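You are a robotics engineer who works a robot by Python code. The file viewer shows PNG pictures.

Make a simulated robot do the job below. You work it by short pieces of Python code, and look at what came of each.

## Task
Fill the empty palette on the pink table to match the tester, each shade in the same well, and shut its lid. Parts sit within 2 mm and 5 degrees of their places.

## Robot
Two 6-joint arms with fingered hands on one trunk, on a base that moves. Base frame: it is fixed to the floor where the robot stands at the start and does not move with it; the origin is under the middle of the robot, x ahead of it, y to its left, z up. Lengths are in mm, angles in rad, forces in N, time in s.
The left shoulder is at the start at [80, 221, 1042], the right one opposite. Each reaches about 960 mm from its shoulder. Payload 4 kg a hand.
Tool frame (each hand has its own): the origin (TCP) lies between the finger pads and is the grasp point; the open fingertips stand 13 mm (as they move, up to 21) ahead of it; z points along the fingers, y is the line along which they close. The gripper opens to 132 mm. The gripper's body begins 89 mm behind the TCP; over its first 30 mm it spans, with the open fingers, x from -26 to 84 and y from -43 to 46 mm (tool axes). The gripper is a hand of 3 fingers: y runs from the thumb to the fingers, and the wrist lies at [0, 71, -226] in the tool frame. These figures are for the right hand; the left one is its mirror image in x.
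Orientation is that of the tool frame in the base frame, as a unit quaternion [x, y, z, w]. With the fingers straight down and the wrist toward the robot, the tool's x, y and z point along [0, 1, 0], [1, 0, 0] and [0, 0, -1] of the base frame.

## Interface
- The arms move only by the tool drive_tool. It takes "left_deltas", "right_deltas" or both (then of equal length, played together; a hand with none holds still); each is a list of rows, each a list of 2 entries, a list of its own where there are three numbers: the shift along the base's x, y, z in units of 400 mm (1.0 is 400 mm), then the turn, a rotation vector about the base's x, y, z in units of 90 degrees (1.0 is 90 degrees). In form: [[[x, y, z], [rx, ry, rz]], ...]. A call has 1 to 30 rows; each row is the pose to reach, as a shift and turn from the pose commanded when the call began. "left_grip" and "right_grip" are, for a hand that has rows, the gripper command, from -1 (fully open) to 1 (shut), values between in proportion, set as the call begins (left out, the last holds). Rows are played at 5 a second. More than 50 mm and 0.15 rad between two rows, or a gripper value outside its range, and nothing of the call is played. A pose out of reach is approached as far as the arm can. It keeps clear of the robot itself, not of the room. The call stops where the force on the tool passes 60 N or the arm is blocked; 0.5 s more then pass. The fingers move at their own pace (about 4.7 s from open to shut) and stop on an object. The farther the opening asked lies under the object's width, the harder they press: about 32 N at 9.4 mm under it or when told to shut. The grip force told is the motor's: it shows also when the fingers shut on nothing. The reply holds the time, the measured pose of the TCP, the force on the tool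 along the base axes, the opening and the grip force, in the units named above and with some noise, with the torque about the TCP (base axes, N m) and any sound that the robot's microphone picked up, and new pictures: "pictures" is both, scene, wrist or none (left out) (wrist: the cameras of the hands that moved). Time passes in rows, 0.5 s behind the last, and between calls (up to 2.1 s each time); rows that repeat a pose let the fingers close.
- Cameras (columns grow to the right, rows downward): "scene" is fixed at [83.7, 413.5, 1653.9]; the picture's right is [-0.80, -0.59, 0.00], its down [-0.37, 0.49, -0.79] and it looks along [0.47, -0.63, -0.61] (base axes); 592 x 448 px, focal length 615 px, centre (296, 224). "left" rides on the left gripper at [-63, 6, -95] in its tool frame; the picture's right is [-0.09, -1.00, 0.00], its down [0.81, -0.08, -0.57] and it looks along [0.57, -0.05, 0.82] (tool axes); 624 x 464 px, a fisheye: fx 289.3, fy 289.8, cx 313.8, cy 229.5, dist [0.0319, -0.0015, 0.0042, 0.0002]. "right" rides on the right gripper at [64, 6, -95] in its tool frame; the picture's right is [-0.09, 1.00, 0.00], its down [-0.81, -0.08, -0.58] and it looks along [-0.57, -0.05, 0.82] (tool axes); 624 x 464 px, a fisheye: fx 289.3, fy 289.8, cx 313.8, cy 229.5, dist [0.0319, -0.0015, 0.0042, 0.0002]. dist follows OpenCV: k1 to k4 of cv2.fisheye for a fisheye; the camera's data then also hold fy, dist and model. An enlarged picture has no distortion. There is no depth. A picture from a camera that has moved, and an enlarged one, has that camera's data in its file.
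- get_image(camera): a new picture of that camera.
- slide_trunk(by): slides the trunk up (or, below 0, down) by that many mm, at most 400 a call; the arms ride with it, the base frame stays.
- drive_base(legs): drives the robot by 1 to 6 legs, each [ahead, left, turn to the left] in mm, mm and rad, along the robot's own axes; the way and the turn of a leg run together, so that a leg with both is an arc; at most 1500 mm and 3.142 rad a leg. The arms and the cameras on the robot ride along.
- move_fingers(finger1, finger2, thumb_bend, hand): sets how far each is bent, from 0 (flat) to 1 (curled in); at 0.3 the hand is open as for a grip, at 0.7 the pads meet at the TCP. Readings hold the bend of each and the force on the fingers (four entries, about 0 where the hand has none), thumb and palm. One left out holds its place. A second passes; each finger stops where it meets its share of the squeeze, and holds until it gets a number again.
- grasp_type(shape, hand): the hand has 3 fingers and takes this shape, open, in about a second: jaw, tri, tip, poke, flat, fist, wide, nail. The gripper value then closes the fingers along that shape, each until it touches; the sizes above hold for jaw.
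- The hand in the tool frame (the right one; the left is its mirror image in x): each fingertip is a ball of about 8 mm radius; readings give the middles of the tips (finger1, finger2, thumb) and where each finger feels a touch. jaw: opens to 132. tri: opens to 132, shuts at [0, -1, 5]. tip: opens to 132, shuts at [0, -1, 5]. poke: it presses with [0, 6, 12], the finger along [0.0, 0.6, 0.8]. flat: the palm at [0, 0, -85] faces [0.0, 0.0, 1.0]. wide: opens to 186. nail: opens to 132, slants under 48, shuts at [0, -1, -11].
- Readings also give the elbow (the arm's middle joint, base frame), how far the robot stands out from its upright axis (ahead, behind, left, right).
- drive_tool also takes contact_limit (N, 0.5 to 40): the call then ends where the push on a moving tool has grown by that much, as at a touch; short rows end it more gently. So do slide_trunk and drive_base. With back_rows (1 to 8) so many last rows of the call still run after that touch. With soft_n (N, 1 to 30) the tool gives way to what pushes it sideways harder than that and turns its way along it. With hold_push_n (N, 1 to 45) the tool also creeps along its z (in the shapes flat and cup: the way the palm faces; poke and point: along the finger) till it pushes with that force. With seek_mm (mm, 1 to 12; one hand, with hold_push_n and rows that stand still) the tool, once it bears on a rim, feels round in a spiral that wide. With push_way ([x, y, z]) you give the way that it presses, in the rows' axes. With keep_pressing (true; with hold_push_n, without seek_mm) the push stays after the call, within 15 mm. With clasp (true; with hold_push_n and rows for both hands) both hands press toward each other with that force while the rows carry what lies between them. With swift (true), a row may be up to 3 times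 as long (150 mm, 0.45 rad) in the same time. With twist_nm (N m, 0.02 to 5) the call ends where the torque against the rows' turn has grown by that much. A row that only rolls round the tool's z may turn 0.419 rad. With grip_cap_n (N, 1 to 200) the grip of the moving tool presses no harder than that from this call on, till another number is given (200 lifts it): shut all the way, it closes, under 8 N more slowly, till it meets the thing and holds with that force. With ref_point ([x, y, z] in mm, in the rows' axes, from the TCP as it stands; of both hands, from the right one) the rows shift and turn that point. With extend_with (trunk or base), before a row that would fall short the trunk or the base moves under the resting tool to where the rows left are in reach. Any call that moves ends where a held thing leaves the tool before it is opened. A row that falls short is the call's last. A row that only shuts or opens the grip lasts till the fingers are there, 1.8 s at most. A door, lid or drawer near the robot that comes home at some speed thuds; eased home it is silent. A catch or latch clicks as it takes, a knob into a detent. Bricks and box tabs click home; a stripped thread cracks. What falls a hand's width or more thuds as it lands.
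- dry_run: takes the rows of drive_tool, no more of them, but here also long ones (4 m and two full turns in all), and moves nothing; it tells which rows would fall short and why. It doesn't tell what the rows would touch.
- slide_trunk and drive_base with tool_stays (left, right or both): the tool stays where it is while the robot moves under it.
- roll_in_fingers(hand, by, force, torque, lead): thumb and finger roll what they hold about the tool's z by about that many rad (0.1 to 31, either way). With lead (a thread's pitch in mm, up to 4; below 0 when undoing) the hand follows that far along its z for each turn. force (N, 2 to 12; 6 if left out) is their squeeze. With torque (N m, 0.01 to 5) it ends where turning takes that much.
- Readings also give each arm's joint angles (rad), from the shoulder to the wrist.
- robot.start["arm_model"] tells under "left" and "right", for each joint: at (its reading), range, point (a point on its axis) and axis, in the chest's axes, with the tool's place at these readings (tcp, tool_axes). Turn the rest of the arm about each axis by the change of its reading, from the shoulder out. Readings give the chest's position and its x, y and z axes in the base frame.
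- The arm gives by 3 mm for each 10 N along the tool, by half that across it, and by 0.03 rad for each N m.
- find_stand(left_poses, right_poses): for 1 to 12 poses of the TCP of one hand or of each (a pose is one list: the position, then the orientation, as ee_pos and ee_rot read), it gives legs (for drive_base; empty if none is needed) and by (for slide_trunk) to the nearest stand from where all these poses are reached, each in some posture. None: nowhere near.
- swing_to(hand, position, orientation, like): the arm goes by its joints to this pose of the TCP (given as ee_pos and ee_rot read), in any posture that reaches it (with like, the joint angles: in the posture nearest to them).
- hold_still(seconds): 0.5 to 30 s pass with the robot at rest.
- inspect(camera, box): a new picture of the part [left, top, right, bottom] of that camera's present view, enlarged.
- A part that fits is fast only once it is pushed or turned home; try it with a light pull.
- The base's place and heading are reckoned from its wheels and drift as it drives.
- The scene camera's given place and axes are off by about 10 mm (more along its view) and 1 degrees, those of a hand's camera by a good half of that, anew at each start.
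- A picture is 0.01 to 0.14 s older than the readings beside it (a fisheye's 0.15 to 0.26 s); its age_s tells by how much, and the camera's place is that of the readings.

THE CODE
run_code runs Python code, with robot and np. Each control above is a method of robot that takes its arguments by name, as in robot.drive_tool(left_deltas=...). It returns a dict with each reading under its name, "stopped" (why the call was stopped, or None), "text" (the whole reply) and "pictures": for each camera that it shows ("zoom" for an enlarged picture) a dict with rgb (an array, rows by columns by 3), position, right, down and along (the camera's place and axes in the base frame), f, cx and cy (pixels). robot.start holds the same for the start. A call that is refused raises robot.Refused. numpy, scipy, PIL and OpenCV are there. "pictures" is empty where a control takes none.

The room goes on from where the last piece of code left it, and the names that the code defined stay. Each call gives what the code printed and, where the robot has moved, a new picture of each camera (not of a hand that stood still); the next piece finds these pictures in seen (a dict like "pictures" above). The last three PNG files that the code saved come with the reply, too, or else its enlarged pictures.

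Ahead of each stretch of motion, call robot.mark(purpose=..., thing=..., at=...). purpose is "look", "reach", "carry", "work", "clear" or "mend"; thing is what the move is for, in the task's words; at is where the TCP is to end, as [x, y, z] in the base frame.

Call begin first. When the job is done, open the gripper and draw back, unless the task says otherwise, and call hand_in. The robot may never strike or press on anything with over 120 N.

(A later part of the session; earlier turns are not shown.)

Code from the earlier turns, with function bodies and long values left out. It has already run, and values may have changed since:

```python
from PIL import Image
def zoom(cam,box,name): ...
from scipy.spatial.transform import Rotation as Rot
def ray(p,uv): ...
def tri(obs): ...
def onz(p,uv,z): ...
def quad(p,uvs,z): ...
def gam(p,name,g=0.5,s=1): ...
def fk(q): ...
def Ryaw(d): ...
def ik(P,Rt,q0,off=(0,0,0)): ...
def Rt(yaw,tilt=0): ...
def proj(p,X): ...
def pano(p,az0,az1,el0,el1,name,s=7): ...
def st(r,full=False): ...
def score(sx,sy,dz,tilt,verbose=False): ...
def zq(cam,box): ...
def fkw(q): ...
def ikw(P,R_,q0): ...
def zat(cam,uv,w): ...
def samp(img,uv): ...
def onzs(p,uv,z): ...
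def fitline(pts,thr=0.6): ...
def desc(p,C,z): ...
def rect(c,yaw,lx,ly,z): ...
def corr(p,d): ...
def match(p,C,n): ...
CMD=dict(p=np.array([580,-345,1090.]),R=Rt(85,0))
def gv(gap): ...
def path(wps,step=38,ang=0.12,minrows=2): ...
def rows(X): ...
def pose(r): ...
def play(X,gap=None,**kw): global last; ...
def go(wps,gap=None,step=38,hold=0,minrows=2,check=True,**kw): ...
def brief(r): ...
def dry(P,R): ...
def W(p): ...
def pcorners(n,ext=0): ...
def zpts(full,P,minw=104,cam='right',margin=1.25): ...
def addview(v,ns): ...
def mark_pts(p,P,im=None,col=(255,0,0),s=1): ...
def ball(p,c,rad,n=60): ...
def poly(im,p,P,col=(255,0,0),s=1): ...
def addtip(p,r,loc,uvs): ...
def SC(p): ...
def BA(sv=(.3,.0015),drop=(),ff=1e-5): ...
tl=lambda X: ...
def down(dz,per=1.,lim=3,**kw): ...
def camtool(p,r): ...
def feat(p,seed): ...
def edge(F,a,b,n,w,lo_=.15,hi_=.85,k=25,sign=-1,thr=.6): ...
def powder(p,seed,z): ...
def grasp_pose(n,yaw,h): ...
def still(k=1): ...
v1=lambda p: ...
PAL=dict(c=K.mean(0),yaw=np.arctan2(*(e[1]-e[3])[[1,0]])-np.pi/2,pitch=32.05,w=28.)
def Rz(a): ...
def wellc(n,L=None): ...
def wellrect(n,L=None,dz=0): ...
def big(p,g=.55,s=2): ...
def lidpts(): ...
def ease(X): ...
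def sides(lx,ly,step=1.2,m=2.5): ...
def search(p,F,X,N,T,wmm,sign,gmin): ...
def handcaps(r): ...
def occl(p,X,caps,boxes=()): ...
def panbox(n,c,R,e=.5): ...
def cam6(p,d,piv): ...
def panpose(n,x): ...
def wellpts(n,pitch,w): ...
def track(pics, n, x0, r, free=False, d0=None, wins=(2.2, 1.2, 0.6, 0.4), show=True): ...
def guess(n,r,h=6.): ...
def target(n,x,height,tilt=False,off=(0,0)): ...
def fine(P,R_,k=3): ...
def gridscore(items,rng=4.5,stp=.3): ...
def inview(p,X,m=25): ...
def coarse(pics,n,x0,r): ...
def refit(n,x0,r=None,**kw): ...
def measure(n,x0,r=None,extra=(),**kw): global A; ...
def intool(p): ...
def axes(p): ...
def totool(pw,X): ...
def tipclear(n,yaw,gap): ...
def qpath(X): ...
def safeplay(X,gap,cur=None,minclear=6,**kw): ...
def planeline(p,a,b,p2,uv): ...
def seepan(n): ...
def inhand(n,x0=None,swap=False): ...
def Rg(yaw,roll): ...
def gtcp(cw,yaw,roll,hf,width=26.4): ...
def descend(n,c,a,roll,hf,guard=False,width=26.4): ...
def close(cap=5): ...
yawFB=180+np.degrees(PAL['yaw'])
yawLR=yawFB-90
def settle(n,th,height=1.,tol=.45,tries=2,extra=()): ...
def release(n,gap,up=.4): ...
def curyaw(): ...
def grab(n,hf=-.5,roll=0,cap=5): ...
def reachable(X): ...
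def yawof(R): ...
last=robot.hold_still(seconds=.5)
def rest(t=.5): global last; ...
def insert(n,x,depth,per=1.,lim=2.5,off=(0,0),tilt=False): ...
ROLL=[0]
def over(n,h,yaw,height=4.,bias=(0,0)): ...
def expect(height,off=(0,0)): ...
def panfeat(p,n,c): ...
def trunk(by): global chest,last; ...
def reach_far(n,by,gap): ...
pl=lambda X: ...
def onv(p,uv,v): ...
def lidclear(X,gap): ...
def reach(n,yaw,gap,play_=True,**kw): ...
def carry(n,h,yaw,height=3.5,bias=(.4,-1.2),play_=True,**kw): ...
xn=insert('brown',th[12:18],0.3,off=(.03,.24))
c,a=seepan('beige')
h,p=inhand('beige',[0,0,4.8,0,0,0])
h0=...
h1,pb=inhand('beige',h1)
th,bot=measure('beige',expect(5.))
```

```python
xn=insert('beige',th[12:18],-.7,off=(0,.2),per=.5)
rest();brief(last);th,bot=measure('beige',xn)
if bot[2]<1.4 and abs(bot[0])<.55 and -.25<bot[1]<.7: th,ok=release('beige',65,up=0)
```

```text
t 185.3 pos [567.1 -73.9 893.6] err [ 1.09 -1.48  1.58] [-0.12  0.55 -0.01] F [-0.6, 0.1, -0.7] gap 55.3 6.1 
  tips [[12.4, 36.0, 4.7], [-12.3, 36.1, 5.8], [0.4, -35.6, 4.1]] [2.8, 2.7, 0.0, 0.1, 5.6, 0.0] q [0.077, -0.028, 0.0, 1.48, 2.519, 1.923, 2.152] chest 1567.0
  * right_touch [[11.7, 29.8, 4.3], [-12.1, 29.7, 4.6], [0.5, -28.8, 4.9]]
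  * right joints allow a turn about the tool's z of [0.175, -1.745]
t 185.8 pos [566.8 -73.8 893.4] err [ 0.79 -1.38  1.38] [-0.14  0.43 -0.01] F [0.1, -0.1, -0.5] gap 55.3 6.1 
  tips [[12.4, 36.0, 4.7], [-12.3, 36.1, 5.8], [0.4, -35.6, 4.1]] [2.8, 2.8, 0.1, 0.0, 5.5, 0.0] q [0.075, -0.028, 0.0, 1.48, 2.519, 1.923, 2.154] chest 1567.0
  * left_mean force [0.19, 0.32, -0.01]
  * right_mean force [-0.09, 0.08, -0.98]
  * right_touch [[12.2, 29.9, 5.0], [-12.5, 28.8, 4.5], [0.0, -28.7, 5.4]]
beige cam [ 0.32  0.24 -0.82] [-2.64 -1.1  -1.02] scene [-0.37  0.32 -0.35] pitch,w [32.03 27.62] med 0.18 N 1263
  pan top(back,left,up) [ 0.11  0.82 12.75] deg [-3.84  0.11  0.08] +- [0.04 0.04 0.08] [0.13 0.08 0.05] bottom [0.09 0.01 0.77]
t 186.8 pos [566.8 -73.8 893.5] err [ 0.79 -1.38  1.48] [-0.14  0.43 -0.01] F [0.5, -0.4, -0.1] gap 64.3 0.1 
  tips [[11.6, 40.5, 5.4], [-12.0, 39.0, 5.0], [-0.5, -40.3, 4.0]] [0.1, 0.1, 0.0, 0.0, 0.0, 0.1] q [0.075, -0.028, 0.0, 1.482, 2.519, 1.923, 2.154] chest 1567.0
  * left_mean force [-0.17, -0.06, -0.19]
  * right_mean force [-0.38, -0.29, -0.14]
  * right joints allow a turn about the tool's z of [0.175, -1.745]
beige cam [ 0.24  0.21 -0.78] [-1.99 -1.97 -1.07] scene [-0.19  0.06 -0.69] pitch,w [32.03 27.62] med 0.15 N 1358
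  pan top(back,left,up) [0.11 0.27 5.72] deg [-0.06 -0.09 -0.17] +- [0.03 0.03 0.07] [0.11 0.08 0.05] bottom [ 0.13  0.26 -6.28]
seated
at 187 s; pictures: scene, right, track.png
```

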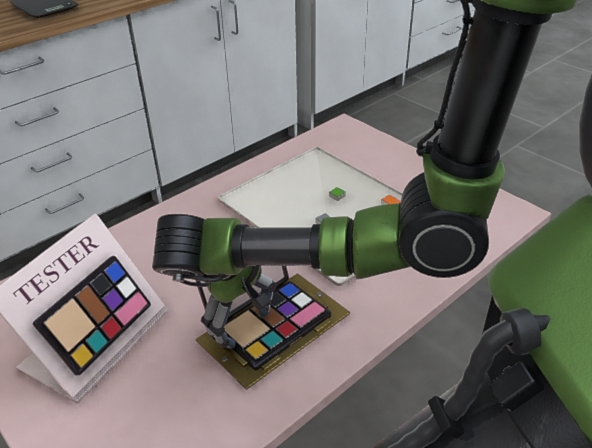

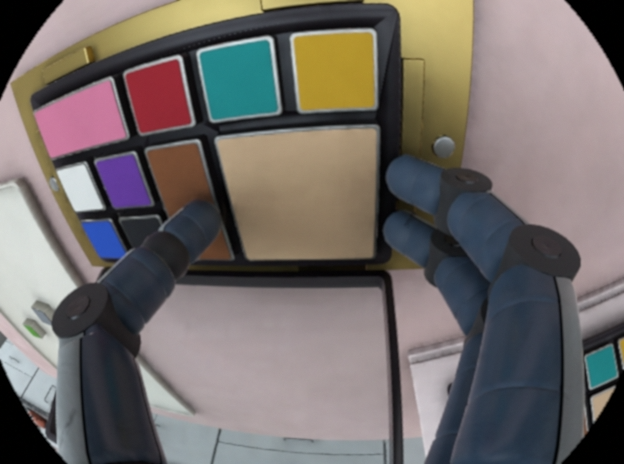

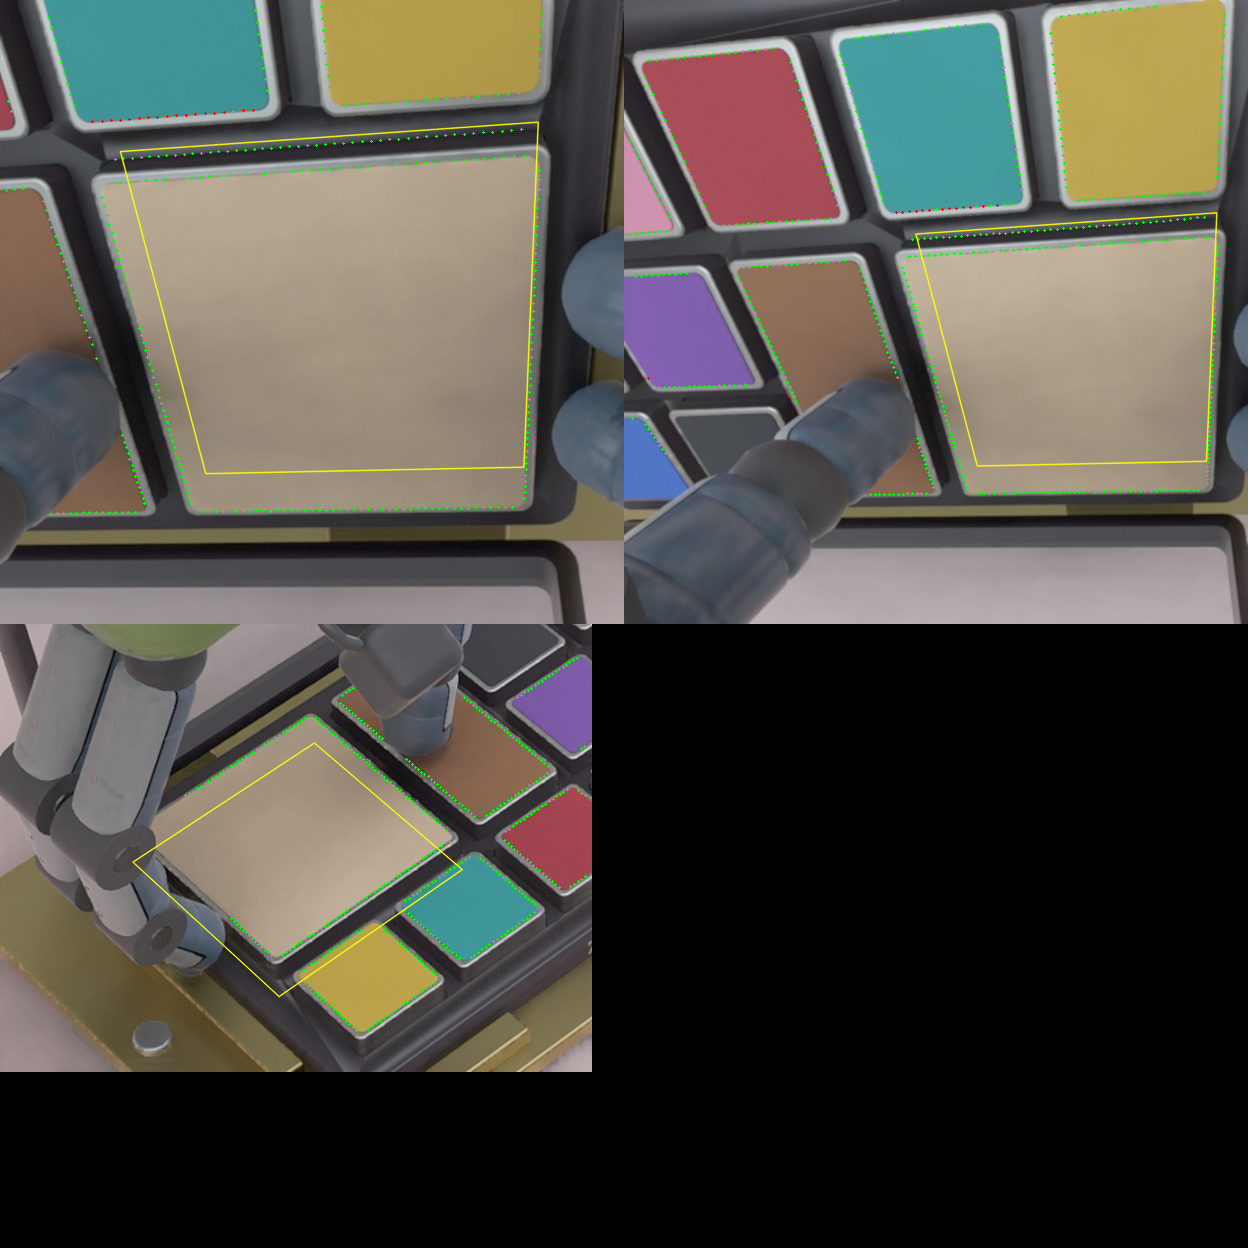

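```python
wp=lambda u,v,z:PAL['c']+Rz(PAL['yaw'])@np.array([u,v,z],float)
HU,HZ=55.6,.5
def lidpt(phi,s,t): a=np.radians(phi);return HU-s*np.cos(a)+t*np.sin(a),HZ+s*np.sin(a)+t*np.cos(a)
def cage(phi,v,yaw,gap=22,s=97,t=17.7,roll=0):
    u,z=lidpt(phi,s,t);R_=Rg(yaw,roll);return wp(u,v,z)-R_@[0,-gap/2-8.3,4.2],R_
print(lidpt(105,109.5,0),lidpt(105,109.5,9),lidpt(105,116,4))
chest=np.array(last['chest position'])
for v,yaw,roll in ((0,yawFB,0),(0,yawFB,-15),(30,yawFB,0),(30,yawFB,-15),(55,yawFB,-15),(0,140,0)):
    P0,R0_=cage(105,v,yaw,t=22)
    w=[(CMD['p']+[-2,0,20],Rg(82,-2)),(wp(-5,30,95),Rt(120)),(P0+[-30,0,48],Rt(yaw-10)),(P0,R0_)]+[cage(a,v,yaw,roll=roll*(90-a)/90) for a in (90,70,50,30,15,0)]
    X=np.array([np.r_[p,Rot.from_matrix(R@CMD['R'].T).as_rotvec()] for p,R in w])
    print(v,yaw,roll,robot.dry_run(right_deltas=rows(X))['text'].split('\n')[0][:170],qpath(X)[[3,-1]].tolist().__repr__()[:0],qpath(X)[-1])
```

```text
(np.float64(83.94068543872604), np.float64(106.26887797865298)) (np.float64(92.63401787532766), np.float64(103.9395065727303)) (np.float64(89.4867125370487), np.float64(111.51211966912184))
0 169.61002460788495 0 right hand would fall short: row 4 (row 4: joint 4 at its end (1 is at the shoulder); short by 9.0 mm and 0.035 rad; another posture of the arm reaches the last pose; wit  [ 0.17 -0.55  1.93  2.65  0.82  0.81  0.  ]
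0 169.61002460788495 -15 right hand would fall short: row 4 (row 4: joint 4 at its end (1 is at the shoulder); short by 9.0 mm and 0.035 rad; another posture of the arm reaches the last pose; wit  [-0.09 -0.63  1.86  2.11  0.78  1.43  0.  ]
30 169.61002460788495 0 every row is in reach  [ 0.03 -0.5   1.9   2.58  0.91  0.95  0.  ]
30 169.61002460788495 -15 every row is in reach  [-0.23 -0.57  1.84  2.11  0.91  1.49  0.  ]
55 169.61002460788495 -15 every row is in reach  [-0.31 -0.52  1.81  2.12  0.99  1.51  0.  ]
0 140 0 every row is in reach  [ 0.01 -0.46  1.87  2.44  1.24  1.42  0.  ]
at 187 s; pictures: scene
```

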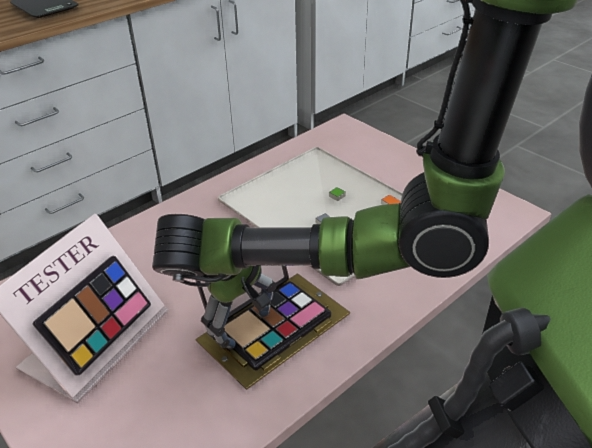

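```python
P0,R0_=cage(105,3,163,gap=24,t=22)
w=[(CMD['p']+[-2,0,20],Rg(82,-2)),(wp(0,32,88),Rt(118)),(P0+Rz(PAL['yaw'])@[-36,3,50],Rt(152)),(P0+[0,0,42],R0_),(P0,R0_)]
X=ease(path(w,ang=.14))
print([round(lidclear(X[i:i+1],max(24,64-5*max(0,i-1))),1) for i in range(len(X))])
print(np.array([pl(x[:3]+Rot.from_rotvec(x[3:]).as_matrix()@CMD['R']@[0,-20.3,4.2]) for x in X]).T)
print(robot.dry_run(right_deltas=rows(X))['text'])
```

```text
[np.float64(23.3), np.float64(26.1), np.float64(27.1), np.float64(27.9), np.float64(27.5), np.float64(26.7), np.float64(26.3), np.float64(25.6), np.float64(19.7), np.float64(20.2), np.float64(19.8), np.float64(7.3), np.float64(0.0), np.float64(0.0), np.float64(0.0), np.float64(0.0)]
[[ 15.44  13.6   12.04  11.13  11.08  12.56  18.47  28.86  42.26  58.01  78.3  101.96 101.96 101.96 101.96 101.96]
 [ 28.01  26.42  23.67  21.01  18.52  16.13  13.18   9.62   6.     2.96   2.07   3.     3.     3.     3.     3.  ]
 [ 27.59  45.16  55.78  64.64  73.46  83.62  97.02 112.02 126.37 136.96 137.58 125.15 100.72  90.33  88.68  88.5 ]]
every row is in reach
right fingertips at the last pose, as now bent (base frame): [[582.0, -127.0, 963.0], [589.0, -105.0, 963.0], [663.0, -140.0, 964.0]]
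at 187 s; pictures: scene
```

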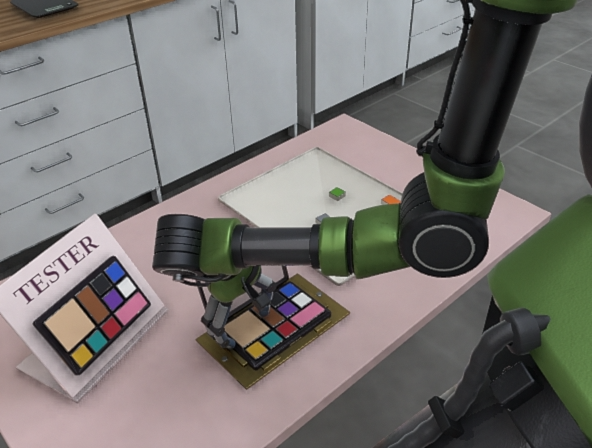

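```python
U=Rz(PAL['yaw'])
w=[(CMD['p']+[-2,0,20],Rg(82,-2)),(wp(0,32,88),Rt(118)),(P0+U@[-32,3,52],Rt(152)),(P0+U@[11,0,44],R0_),(P0,R0_)]
X=ease(path(w,ang=.14,step=28))
robot.mark(purpose='reach',thing='lid of the palette',at=P0.tolist())
r=safeplay(X,24,minclear=-1)
rest()
a=zat('right',(310,190),240);b=zq('scene',[170,200,330,320])
Image.fromarray(a['rgb']).save('a.png');Image.fromarray(b['rgb']).save('b.png')
Image.fromarray(zq('scene',[205,272,341,375])['rgb']).save('c.png')
```

```text
rows 17 lid clearance 0.0 every row is in reach
t 190.4 pos [ 623.7 -127.2  968.5] err [ 0.99 -0.3   0.1 ] [-0.39  0.14  0.01] F [-0.6, 0.7, -0.1] gap 23.5 0.0 
  tips [[12.0, 19.2, 6.2], [-12.2, 19.7, 5.9], [0.0, -21.4, 4.1]] [0.1, 0.0, 0.0, 0.0, 0.0, 0.0] q [0.389, -0.223, 0.0, 1.913, 2.803, 1.07, 0.534] chest 1567.0
  * right joints allow a turn about the tool's z of [1.571, 0.0]
at 191 s; pictures: scene, right, a.png, b.png, c.png
```

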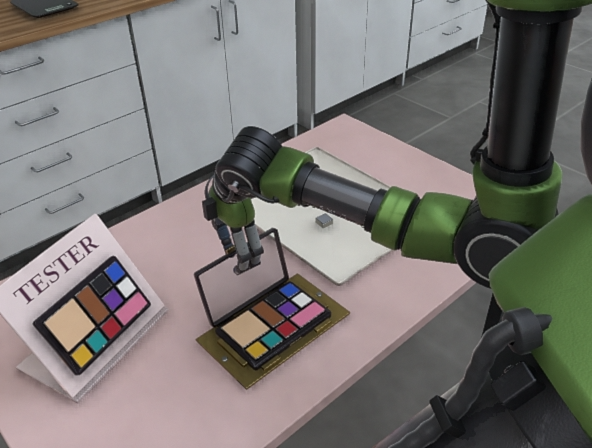

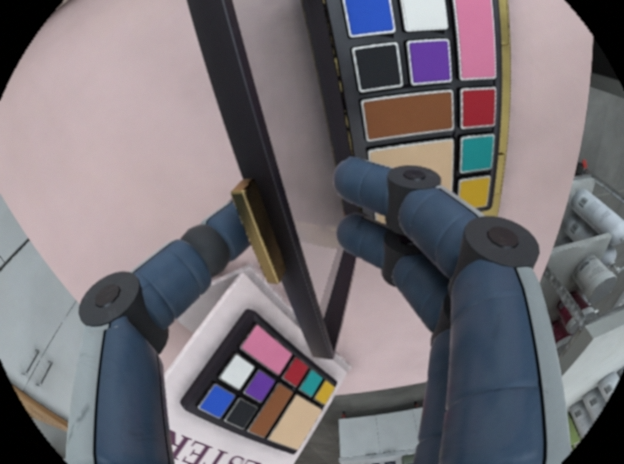

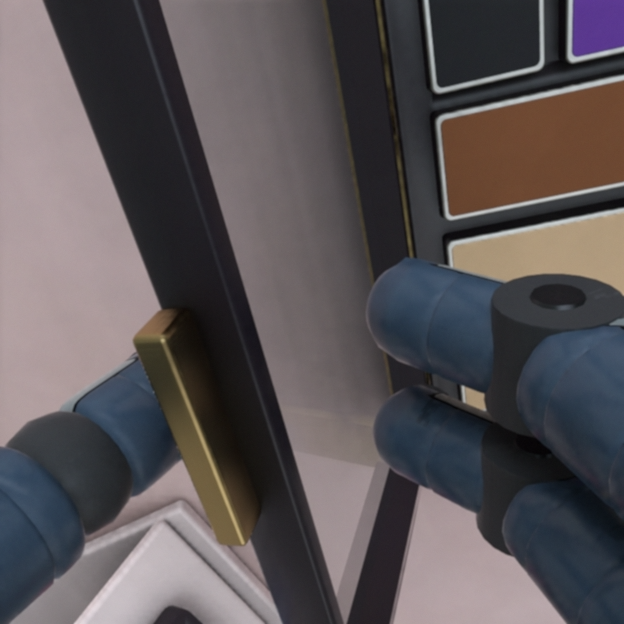

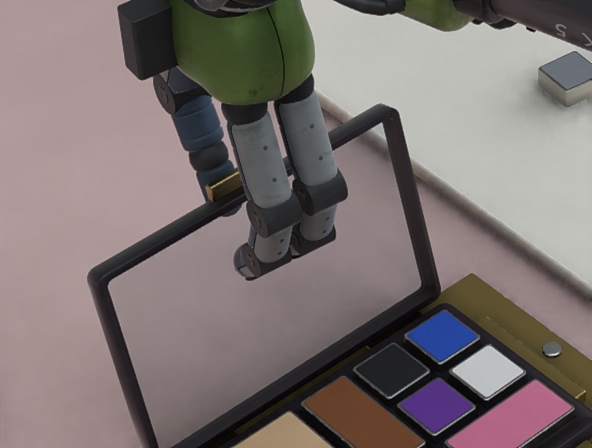

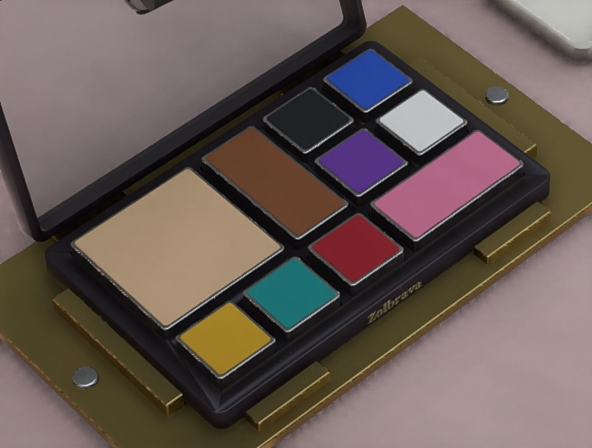

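```python
w=[cage(a,3,min(yawFB,163+(105-a)*.25),gap=24,s=97-(105-a)*13/43) for a in (103,95,87,79,71,62)]
X=ease(path(w,step=12))
robot.mark(purpose='work',thing='lid of the palette',at=cage(0,3,yawFB,gap=24)[0].tolist())
r=safeplay(X,None,minclear=-1)
rest();brief(last)
def lidview(phi):
    ims=[]
    for p in (W(zat('right',(310,190),300)),SC(zq('scene',[180,235,360,370]))):
        im=big(p,.8,1)
        for t in (0,9):
            (u0,z0),(u1,z1)=lidpt(phi,1.6,t),lidpt(phi,109.5,t)
            P=np.array([wp(u0,86,z0),wp(u1,86,z1),wp(u1,-86 if im.shape[0]==448 else -50,z1),wp(u0,-86 if im.shape[0]==448 else -50,z0)]);poly(im,p,P)
        ims.append(np.pad(im,((0,624-im.shape[0]),(0,0),(0,0))))
    Image.fromarray(np.hstack(ims)).save('a.png')
lidview(62)
```

```text
rows 10 lid clearance 0.0 every row is in reach
t 193.0 pos [ 554.4 -118.2  963.6] err [ 1.25 -1.68  0.72] [-0.57 -0.03 -0.07] F [0.5, -0.5, 0.4] gap 22.9 0.1 
  tips [[12.0, 19.2, 6.2], [-12.2, 19.7, 5.9], [0.0, -21.4, 4.1]] [0.0, 0.0, 0.0, 0.0, 0.2, 0.0] q [0.323, -0.41, 0.0, 2.037, 2.819, 0.997, 0.503] chest 1566.5
  * right joints allow a turn about the tool's z of [1.571, 0.0]
t 193.5 pos [ 554.1 -118.2  963.5] err [ 0.95 -1.68  0.62] [-0.57 -0.03 -0.07] F [0.3, 0.5, -0.1] gap 22.9 0.0 
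  tips [[12.0, 19.2, 6.2], [-12.2, 19.7, 5.9], [0.0, -21.4, 4.1]] [0.0, 0.0, 0.0, 0.0, 0.2, 0.0] q [0.323, -0.41, 0.0, 2.037, 2.819, 0.997, 0.501] chest 1566.5
  * left_mean force [0.03, 0.15, 0.1]
  * right_mean force [0.01, -0.12, 0.12]
at 194 s; pictures: scene, right, a.png
```

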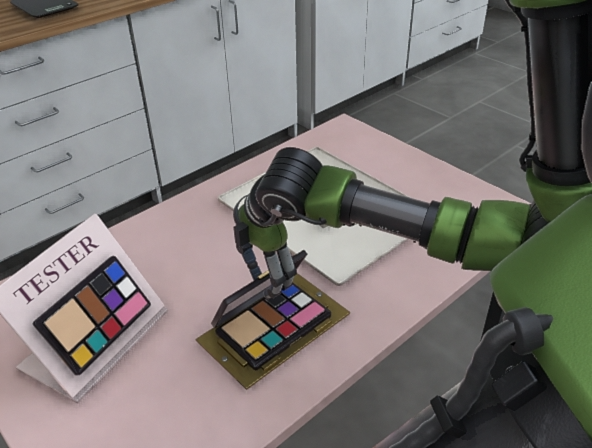

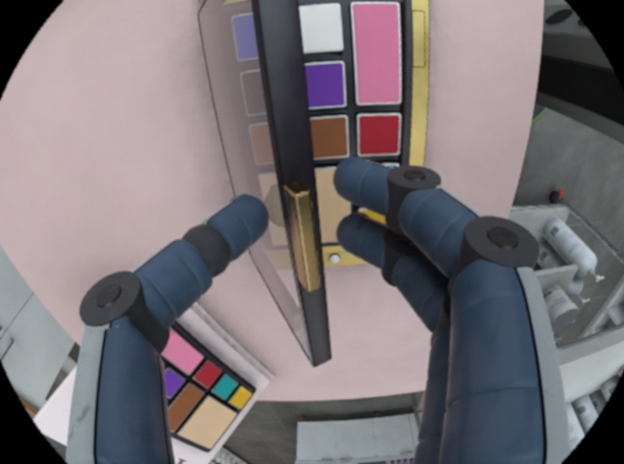

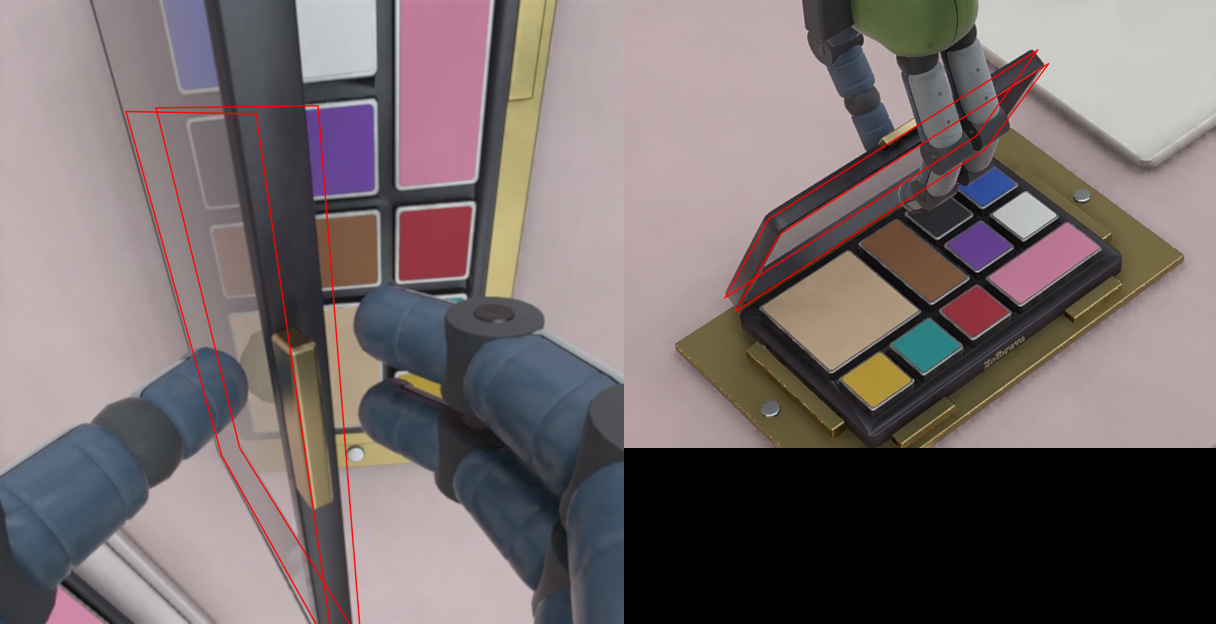

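```python
import inspect as _i
sched=[(55,88),(45,94),(35,98),(25,100),(15,100),(6,100)]
for a,s in sched:
    u,z=lidpt(a,s,17.7)
    print(a,[np.round(np.array(lidpt(a,*q))-[u-40.6,z],1) for q in ((116,4),(116,9),(109.5,0))])
w=[cage(a,3,yawFB,gap=24,s=s) for a,s in sched]
robot.mark(purpose='work',thing='lid of the palette',at=[float(x) for x in cage(0,3,yawFB,gap=24,s=100)[0]])
X=ease(path(w,step=11))
r=safeplay(X,None,minclear=-1)
```

```text
55 [array([13.3, 15.1]), array([17.4, 17.9]), array([13.8,  7.5])]
45 [array([15.4,  5.9]), array([18.9,  9.4]), array([17.1, -1.6])]
35 [array([18. , -0.9]), array([20.9,  3.2]), array([21. , -7.9])]
25 [array([20.3, -5.7]), array([22.4, -1.1]), array([ 24.5, -12. ])]
15 [array([21.6, -9.1]), array([22.9, -4.3]), array([ 26.8, -14.6])]
6 [array([ 23.3, -12. ]), array([23.8, -7. ]), array([ 29.3, -16.6])]
rows 13 lid clearance 20.4 every row is in reach
t 196.3 pos [ 481.4 -104.1  909.3] err [ 0.84 -0.89  0.84] [-0.65  0.06 -0.07] F [-0.6, -0.6, 0.0] gap 22.8 0.1 
  tips [[12.0, 19.2, 6.2], [-12.2, 19.7, 5.9], [0.0, -21.4, 4.1]] [0.1, 0.0, 0.1, 0.0, 0.1, 0.0] q [0.136, -0.56, 0.0, 1.963, 2.634, 0.867, 0.827] chest 1566.5
  * right joints allow a turn about the tool's z of [1.745, -0.175]
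at 196 s; pictures: scene, right
```

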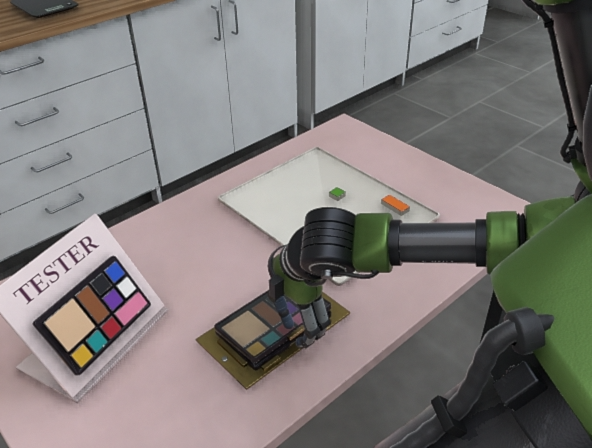

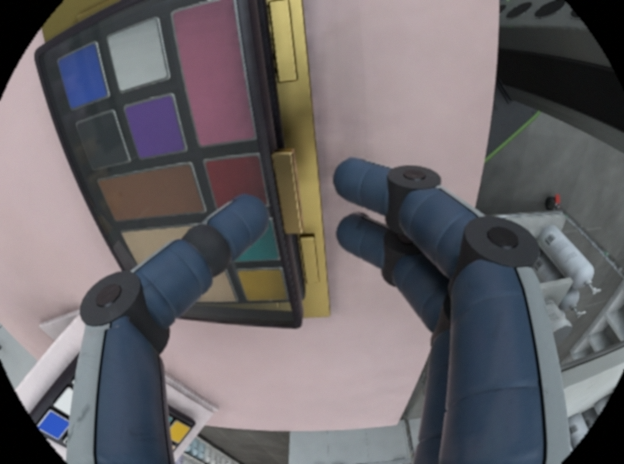

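```python
P0,R0=cage(0,3,yawFB,gap=24,s=102.5)
print(P0,CMD['p'])
A=CMD['p'].copy()
fr=[.25,.5,.7,.85,1.0]
X=[np.r_[A+(P0-A)*f,0,0,0] for f in fr]+[np.r_[P0-[0,0,d],0,0,0] for d in np.arange(.7,6.4,.7)]
r=play(np.array(X),contact_limit=8);brief(r);print(r['stopped']);print(r['text'])
```

```text
[ 475.74 -102.33  898.1 ] [ 480.56 -103.21  908.46]
STOPPED stopped in row 11 (right hand): the force on the tool changed by as much as was asked; the commanded pose now lies on the row's line, as far along as the tool got
t 198.9 pos [ 476.8 -104.4  899. ] err [0. 0. 0.] [-0.29 -0.54  0.09] F [-0.6, 0.8, 1.7] gap 23.7 0.1 
  tips [[12.0, 19.2, 6.2], [-12.2, 19.7, 5.9], [0.0, -21.4, 4.1]] [0.0, 0.0, 0.0, 0.0, 2.4, 0.0] q [0.122, -0.567, 0.0, 1.939, 2.609, 0.836, 0.867] chest 1566.2
  * right_touch [None, None, [-1.6, -23.1, 14.1]]
  * right joints allow a turn about the tool's z of [1.745, -0.175]
  * heard click
  * stopped in row 11 (right hand) the force on the tool changed by as much as was asked; the commanded pose now lies on the row's line, as far along as the tool got
stopped in row 11 (right hand): the force on the tool changed by as much as was asked; the commanded pose now lies on the row's line, as far along as the tool got
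time: 198.9
left_ee_pos: [425.0, 728.4, 1006.8]
left_ee_rot: [0.47, 0.847, 0.243, 0.038]
left_contact_force: [0.3, 0.3, -0.6]
left_moment: [-0.04, 0.01, -0.01]
left_finger_gap: 131.7
left_gripper_force: 0.2
left_shape: jaw
left_bend: [0.3, 0.3, 0.3]
left_finger forces: [0.0, 0.1, 0.0, 0.0, 0.0, 0.0]
left_fingertips: [[-11.7, 74.2, 5.4], [12.1, 74.1, 5.2], [-0.4, -75.0, 4.0]]
left_joint angles: [0.311, 0.651, 0.0, 0.874, -0.218, -1.698, -0.262]
left_elbow: [193.7, 413.7, 1290.2]
right_ee_pos: [476.8, -104.4, 899.0]
right_ee_rot: [-0.641, 0.768, -0.005, 0.002]
right_contact_force: [-0.6, 0.8, 1.7]
right_moment: [0.0, -0.05, 0.0]
right_finger_gap: 23.7
right_gripper_force: 0.1
right_shape: tip
right_bend: [0.62, 0.62, 0.62]
right_finger forces: [0.0, 0.0, 0.0, 0.0, 2.4, 0.0]
right_fingertips: [[12.0, 19.2, 6.2], [-12.2, 19.7, 5.9], [0.0, -21.4, 4.1]]
right_touch: [-, -, [-1.6, -23.1, 14.1]]
right_joint angles: [0.122, -0.567, 0.0, 1.939, 2.609, 0.836, 0.867]
right_elbow: [106.4, -229.9, 1228.6]
right joints allow a turn about the tool's z of: [1.745, -0.175]
trunk travel left (down, up): [-819.0, 21.0]
robot x, y, heading: [76.3, -15.5, 0.56]
stands out: [769.0, 290.0, 466.0, 356.0]
chest position: [77.1, -11.5, 1566.2]
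chest axes: [[0.8483, 0.5296, -0.0017], [-0.5296, 0.8483, -0.0007], [0.0011, 0.0015, 1.0]]
heard: click
stopped in row 11 (right hand): the force on the tool changed by as much as was asked; the commanded pose now lies on the row's line, as far along as the tool got
at 199 s; pictures: scene, right
```

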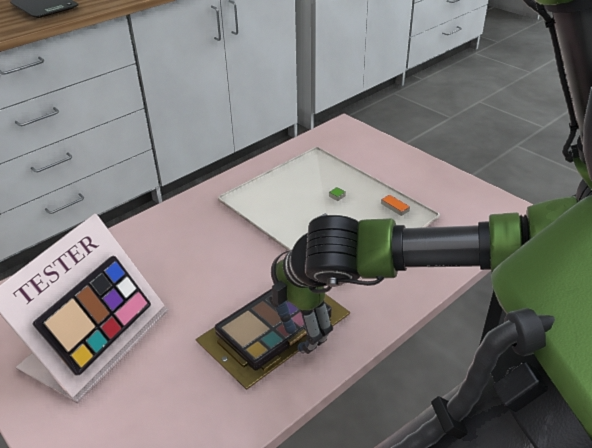

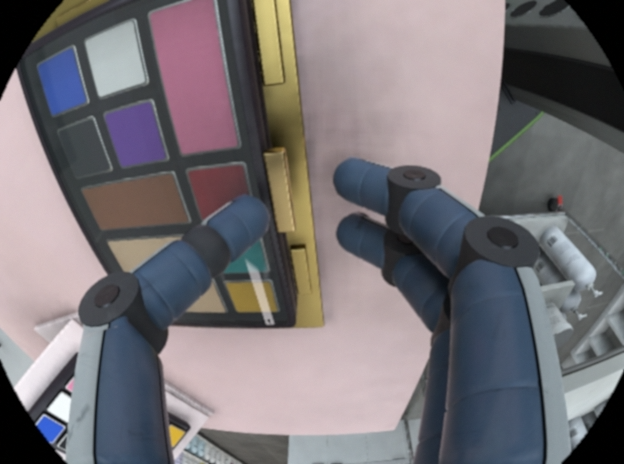

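```python
p=SC(zq('scene',[205,285,325,376]))
im=big(p,.6,2)
Image.fromarray(im).save('a.png')
p2=W(zq('right',[190,230,350,350]))
Image.fromarray(big(p2,.6,2)).save('b.png')
```

```text
at 199 s; pictures: a.png, b.png
```

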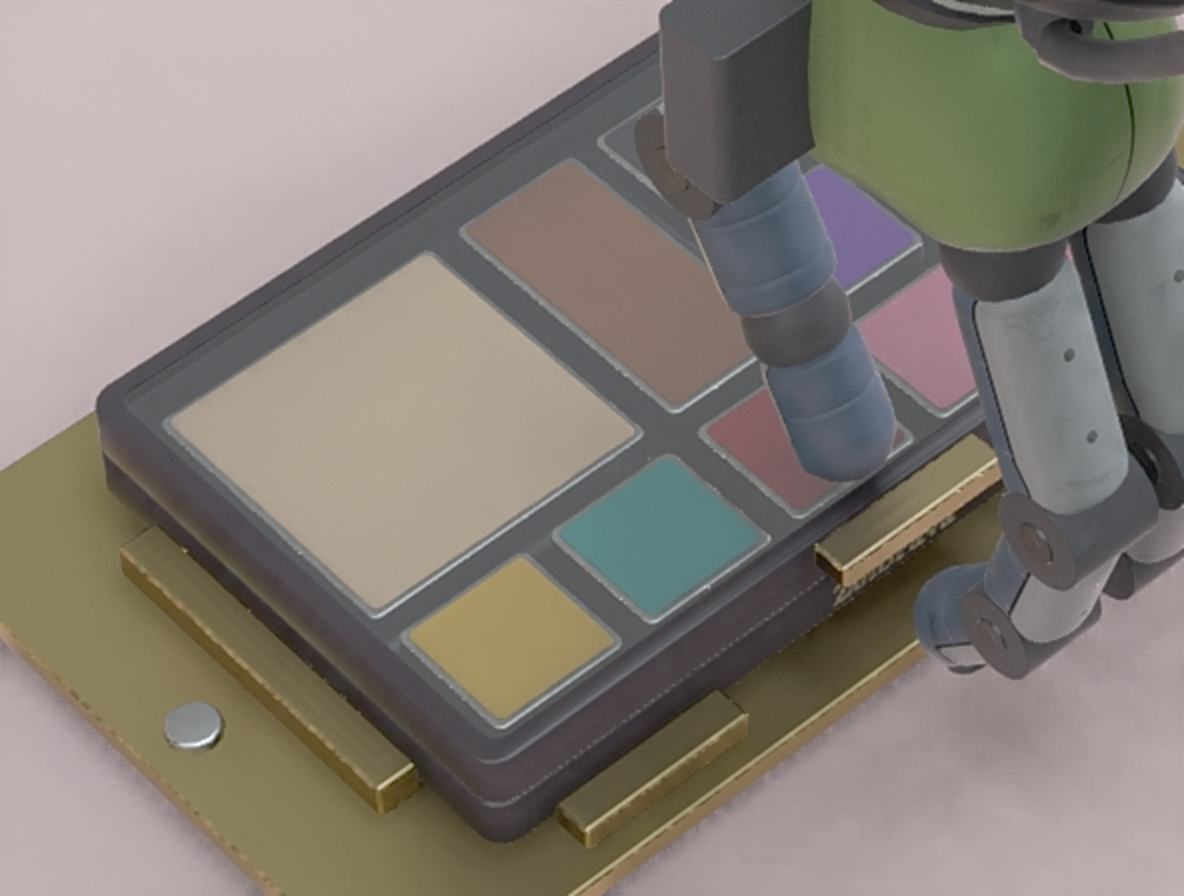

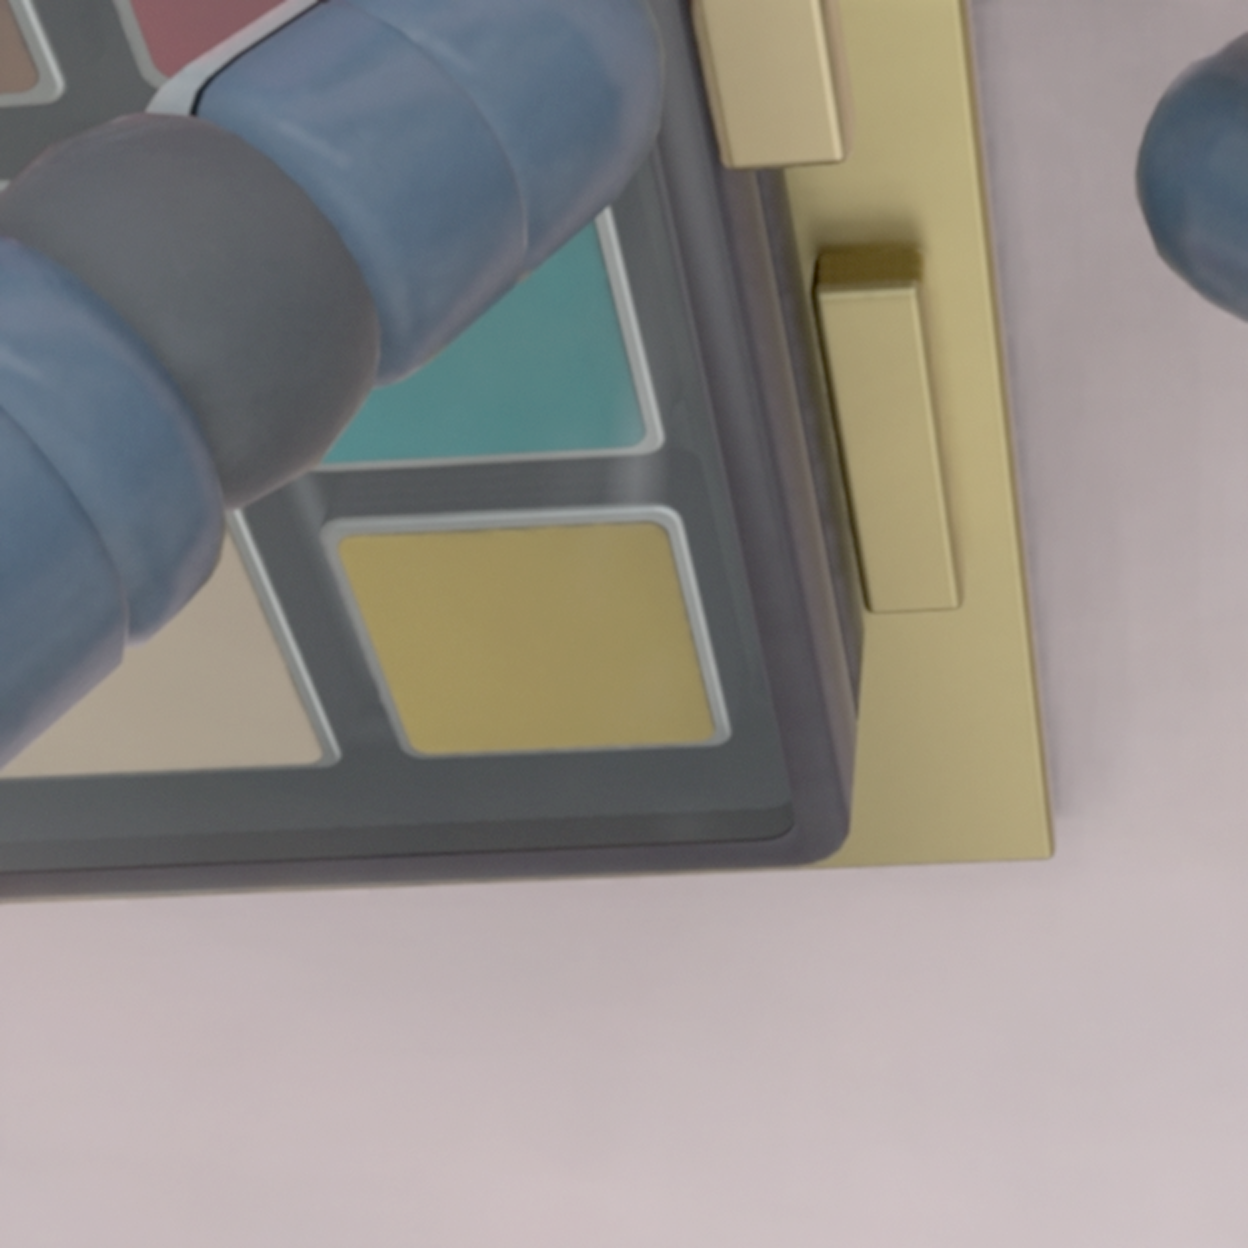

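```python
A=CMD['p'].copy()
end=[440,-230,1040]
X=path([(A+[0,0,35],CMD['R']),(A+[-12,-35,95],Rt(145)),(end,Rt(115))],step=16,ang=.08)
print(len(X),robot.dry_run(right_deltas=rows(X))['text'])
if reachable(X):
    robot.mark(purpose='clear',thing='lid of the palette',at=end)
    r=safeplay(X,132,minclear=-1)
```

```text
Traceback (most recent call last):
  File "code95", line 4, in <module>
    print(len(X),robot.dry_run(right_deltas=rows(X))['text'])
                 ~~~~~~~~~~~~~^^^^^^^^^^^^^^^^^^^^^^
Refused: the rows must be a list of 1 to 30 entries
at 199 s; pictures: none, as the robot has not moved
```

```python
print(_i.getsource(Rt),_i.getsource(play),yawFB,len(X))
X=path([(A+[0,0,35],CMD['R']),(A+[-12,-35,95],Rt(np.radians(145))),(end,Rt(np.radians(115)))],step=16,ang=.08)
print(len(X));print(X.round(2))
print(robot.dry_run(right_deltas=rows(X))['text'])
```

```text
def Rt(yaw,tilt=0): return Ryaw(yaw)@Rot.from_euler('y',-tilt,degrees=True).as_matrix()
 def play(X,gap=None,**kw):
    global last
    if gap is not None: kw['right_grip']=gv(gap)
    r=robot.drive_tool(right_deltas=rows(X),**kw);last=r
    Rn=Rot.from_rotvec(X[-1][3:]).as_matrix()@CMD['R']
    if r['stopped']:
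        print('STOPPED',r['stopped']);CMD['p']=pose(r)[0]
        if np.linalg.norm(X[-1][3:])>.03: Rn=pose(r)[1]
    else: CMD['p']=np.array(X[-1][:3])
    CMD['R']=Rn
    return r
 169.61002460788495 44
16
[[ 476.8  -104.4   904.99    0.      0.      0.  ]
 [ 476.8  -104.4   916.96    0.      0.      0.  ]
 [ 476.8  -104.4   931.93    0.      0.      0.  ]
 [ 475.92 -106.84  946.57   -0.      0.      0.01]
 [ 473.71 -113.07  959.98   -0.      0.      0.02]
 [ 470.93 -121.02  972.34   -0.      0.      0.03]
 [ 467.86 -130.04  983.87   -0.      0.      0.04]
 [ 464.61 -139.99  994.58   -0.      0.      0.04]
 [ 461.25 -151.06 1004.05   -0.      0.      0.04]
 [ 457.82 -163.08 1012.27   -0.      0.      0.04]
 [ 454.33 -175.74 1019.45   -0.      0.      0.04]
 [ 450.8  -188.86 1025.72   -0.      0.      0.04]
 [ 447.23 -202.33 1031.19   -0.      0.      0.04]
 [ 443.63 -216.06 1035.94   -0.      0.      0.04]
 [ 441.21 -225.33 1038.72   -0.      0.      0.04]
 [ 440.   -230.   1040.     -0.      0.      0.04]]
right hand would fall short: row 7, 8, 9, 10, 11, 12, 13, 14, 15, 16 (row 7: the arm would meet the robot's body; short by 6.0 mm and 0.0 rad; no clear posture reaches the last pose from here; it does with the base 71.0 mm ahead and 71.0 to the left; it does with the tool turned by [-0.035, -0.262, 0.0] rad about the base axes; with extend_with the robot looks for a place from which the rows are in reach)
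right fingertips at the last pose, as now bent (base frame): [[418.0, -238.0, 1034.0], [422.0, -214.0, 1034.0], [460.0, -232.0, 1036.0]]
at 199 s; pictures: scene
```

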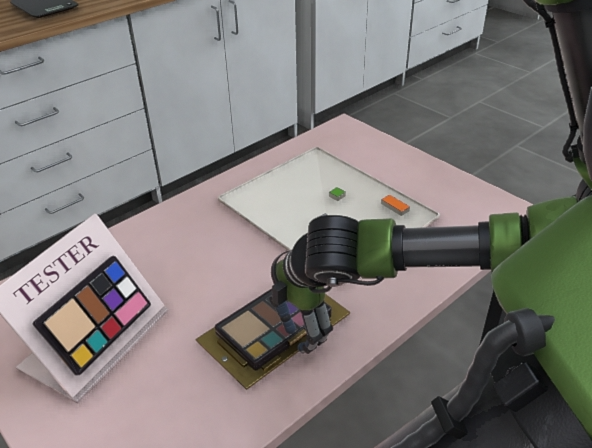

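```python
R0=np.array([[0,1,0],[1,0,0],[0,0,-1.]])
assert np.allclose(Rt(yawFB),CMD['R'],atol=1e-3)
X=path([(A+[0,0,35],CMD['R']),(A+[-12,-30,95],Rt(135)),(end,Rt(95))],step=18,ang=.11)
print(len(X));print(X.round(2))
print(robot.dry_run(right_deltas=rows(X))['text'])
if reachable(X):
    robot.mark(purpose='clear',thing='lid of the palette',at=end)
    r=safeplay(X,132,minclear=-1)
```

```text
17
[[ 476.8  -104.4   905.8     0.      0.      0.  ]
 [ 476.8  -104.4   919.41    0.      0.      0.  ]
 [ 476.77 -104.47  936.42    0.     -0.     -0.  ]
 [ 475.3  -107.85  951.91    0.     -0.     -0.09]
 [ 473.4  -112.3   962.23    0.     -0.     -0.19]
 [ 471.44 -117.05  970.76    0.     -0.     -0.29]
 [ 469.38 -122.18  978.59    0.     -0.     -0.4 ]
 [ 467.19 -127.85  986.2     0.     -0.     -0.5 ]
 [ 464.77 -134.49  994.1     0.     -0.     -0.61]
 [ 461.94 -143.31 1002.22    0.     -0.     -0.71]
 [ 458.74 -154.61 1009.92    0.     -0.     -0.81]
 [ 455.22 -168.   1017.19    0.     -0.     -0.92]
 [ 451.44 -182.97 1023.94    0.     -0.     -1.02]
 [ 447.64 -198.43 1029.92    0.     -0.     -1.12]
 [ 443.83 -214.13 1035.23    0.     -0.     -1.21]
 [ 441.28 -224.69 1038.47    0.     -0.     -1.27]
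 [ 440.   -230.   1040.      0.     -0.     -1.3 ]]
right hand would fall short: row 13, 14, 15, 16, 17 (row 13: the arm would meet the robot's body; short by 7.0 mm and 0.052 rad; no clear posture reaches the last pose from here; it does with the base 71.0 mm ahead and 71.0 to the left; it does with the tool turned by [-0.262, -0.017, 0.0] rad about the base axes; with extend_with the robot looks for a place from which the rows are in reach)
right fingertips at the last pose, as now bent (base frame): [[426.0, -210.0, 1034.0], [450.0, -208.0, 1034.0], [441.0, -250.0, 1036.0]]
at 199 s; pictures: scene
```

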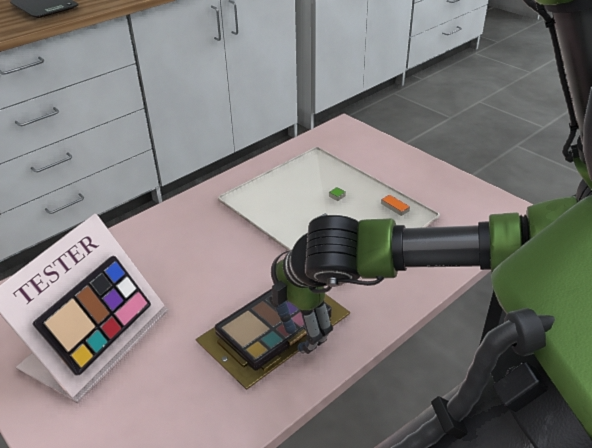

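```python
cands={}
for e,y in (([460,-104,1050],yawFB),([465,-110,1050],140),([460,-125,1050],110),([455,-150,1050],85),([476,-104,1050],yawFB)):
    X=path([(A+[0,0,35],CMD['R']),(e,Rt(y))],step=12,ang=.11)
    ok=reachable(X);print(e,y,len(X),ok);cands[(tuple(e),y)]=X
```

```text
[460, -104, 1050] 169.61002460788495 15 True
[465, -110, 1050] 140 15 True
[460, -125, 1050] 110 16 True
[455, -150, 1050] 85 20 False
[476, -104, 1050] 169.61002460788495 15 True
at 199 s; pictures: scene
```

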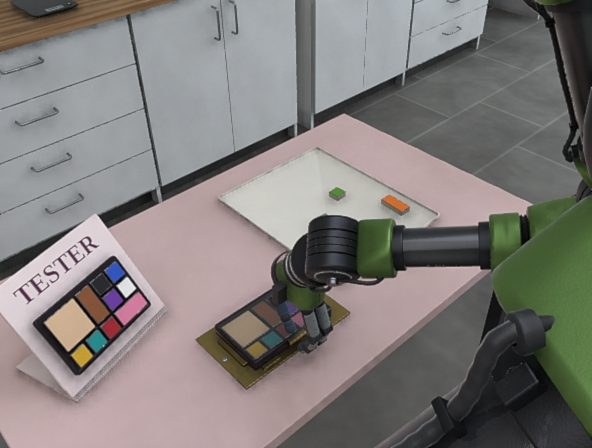

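```python
end=[476,-104,1050]
X=path([(A+[0,0,35],CMD['R']),(end,CMD['R'])],step=11,ang=.11)
robot.mark(purpose='clear',thing='lid of the palette',at=end)
r=safeplay(X,132,minclear=-1)
```

```text
rows 16 lid clearance 34.4 every row is in reach
t 202.8 pos [ 476.1 -102.9 1049. ] err [ 0.1  1.1 -1. ] [-0.23  0.1   0.  ] F [0.3, -0.8, -0.2] gap 131.3 0.0 
  tips [[12.7, 75.0, 4.8], [-12.0, 74.7, 5.1], [-0.1, -74.9, 3.6]] [0.1, 0.1, 0.1, 0.0, 0.1, 0.0] q [0.12, -0.606, 0.0, 2.402, 2.731, 1.225, 0.644] chest 1566.2
  * right joints allow a turn about the tool's z of [1.047, -0.175]
at 203 s; pictures: scene, right
```

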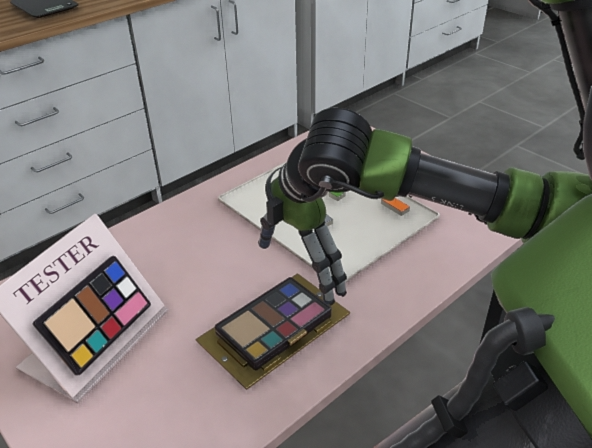

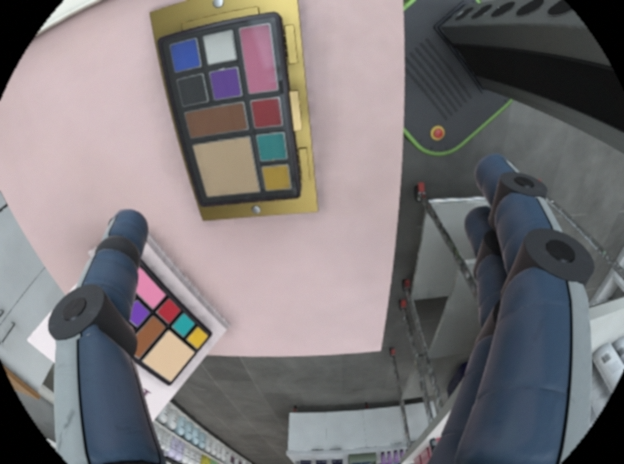

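```python
p=SC(zq('scene',[205,272,341,375]));Image.fromarray(big(p,.7,2)).save('a.png')
p=zq('scene',[5,248,180,380]);Image.fromarray(big(p,.9,1)).save('b.png')
```

```text
at 203 s; pictures: a.png, b.png
```

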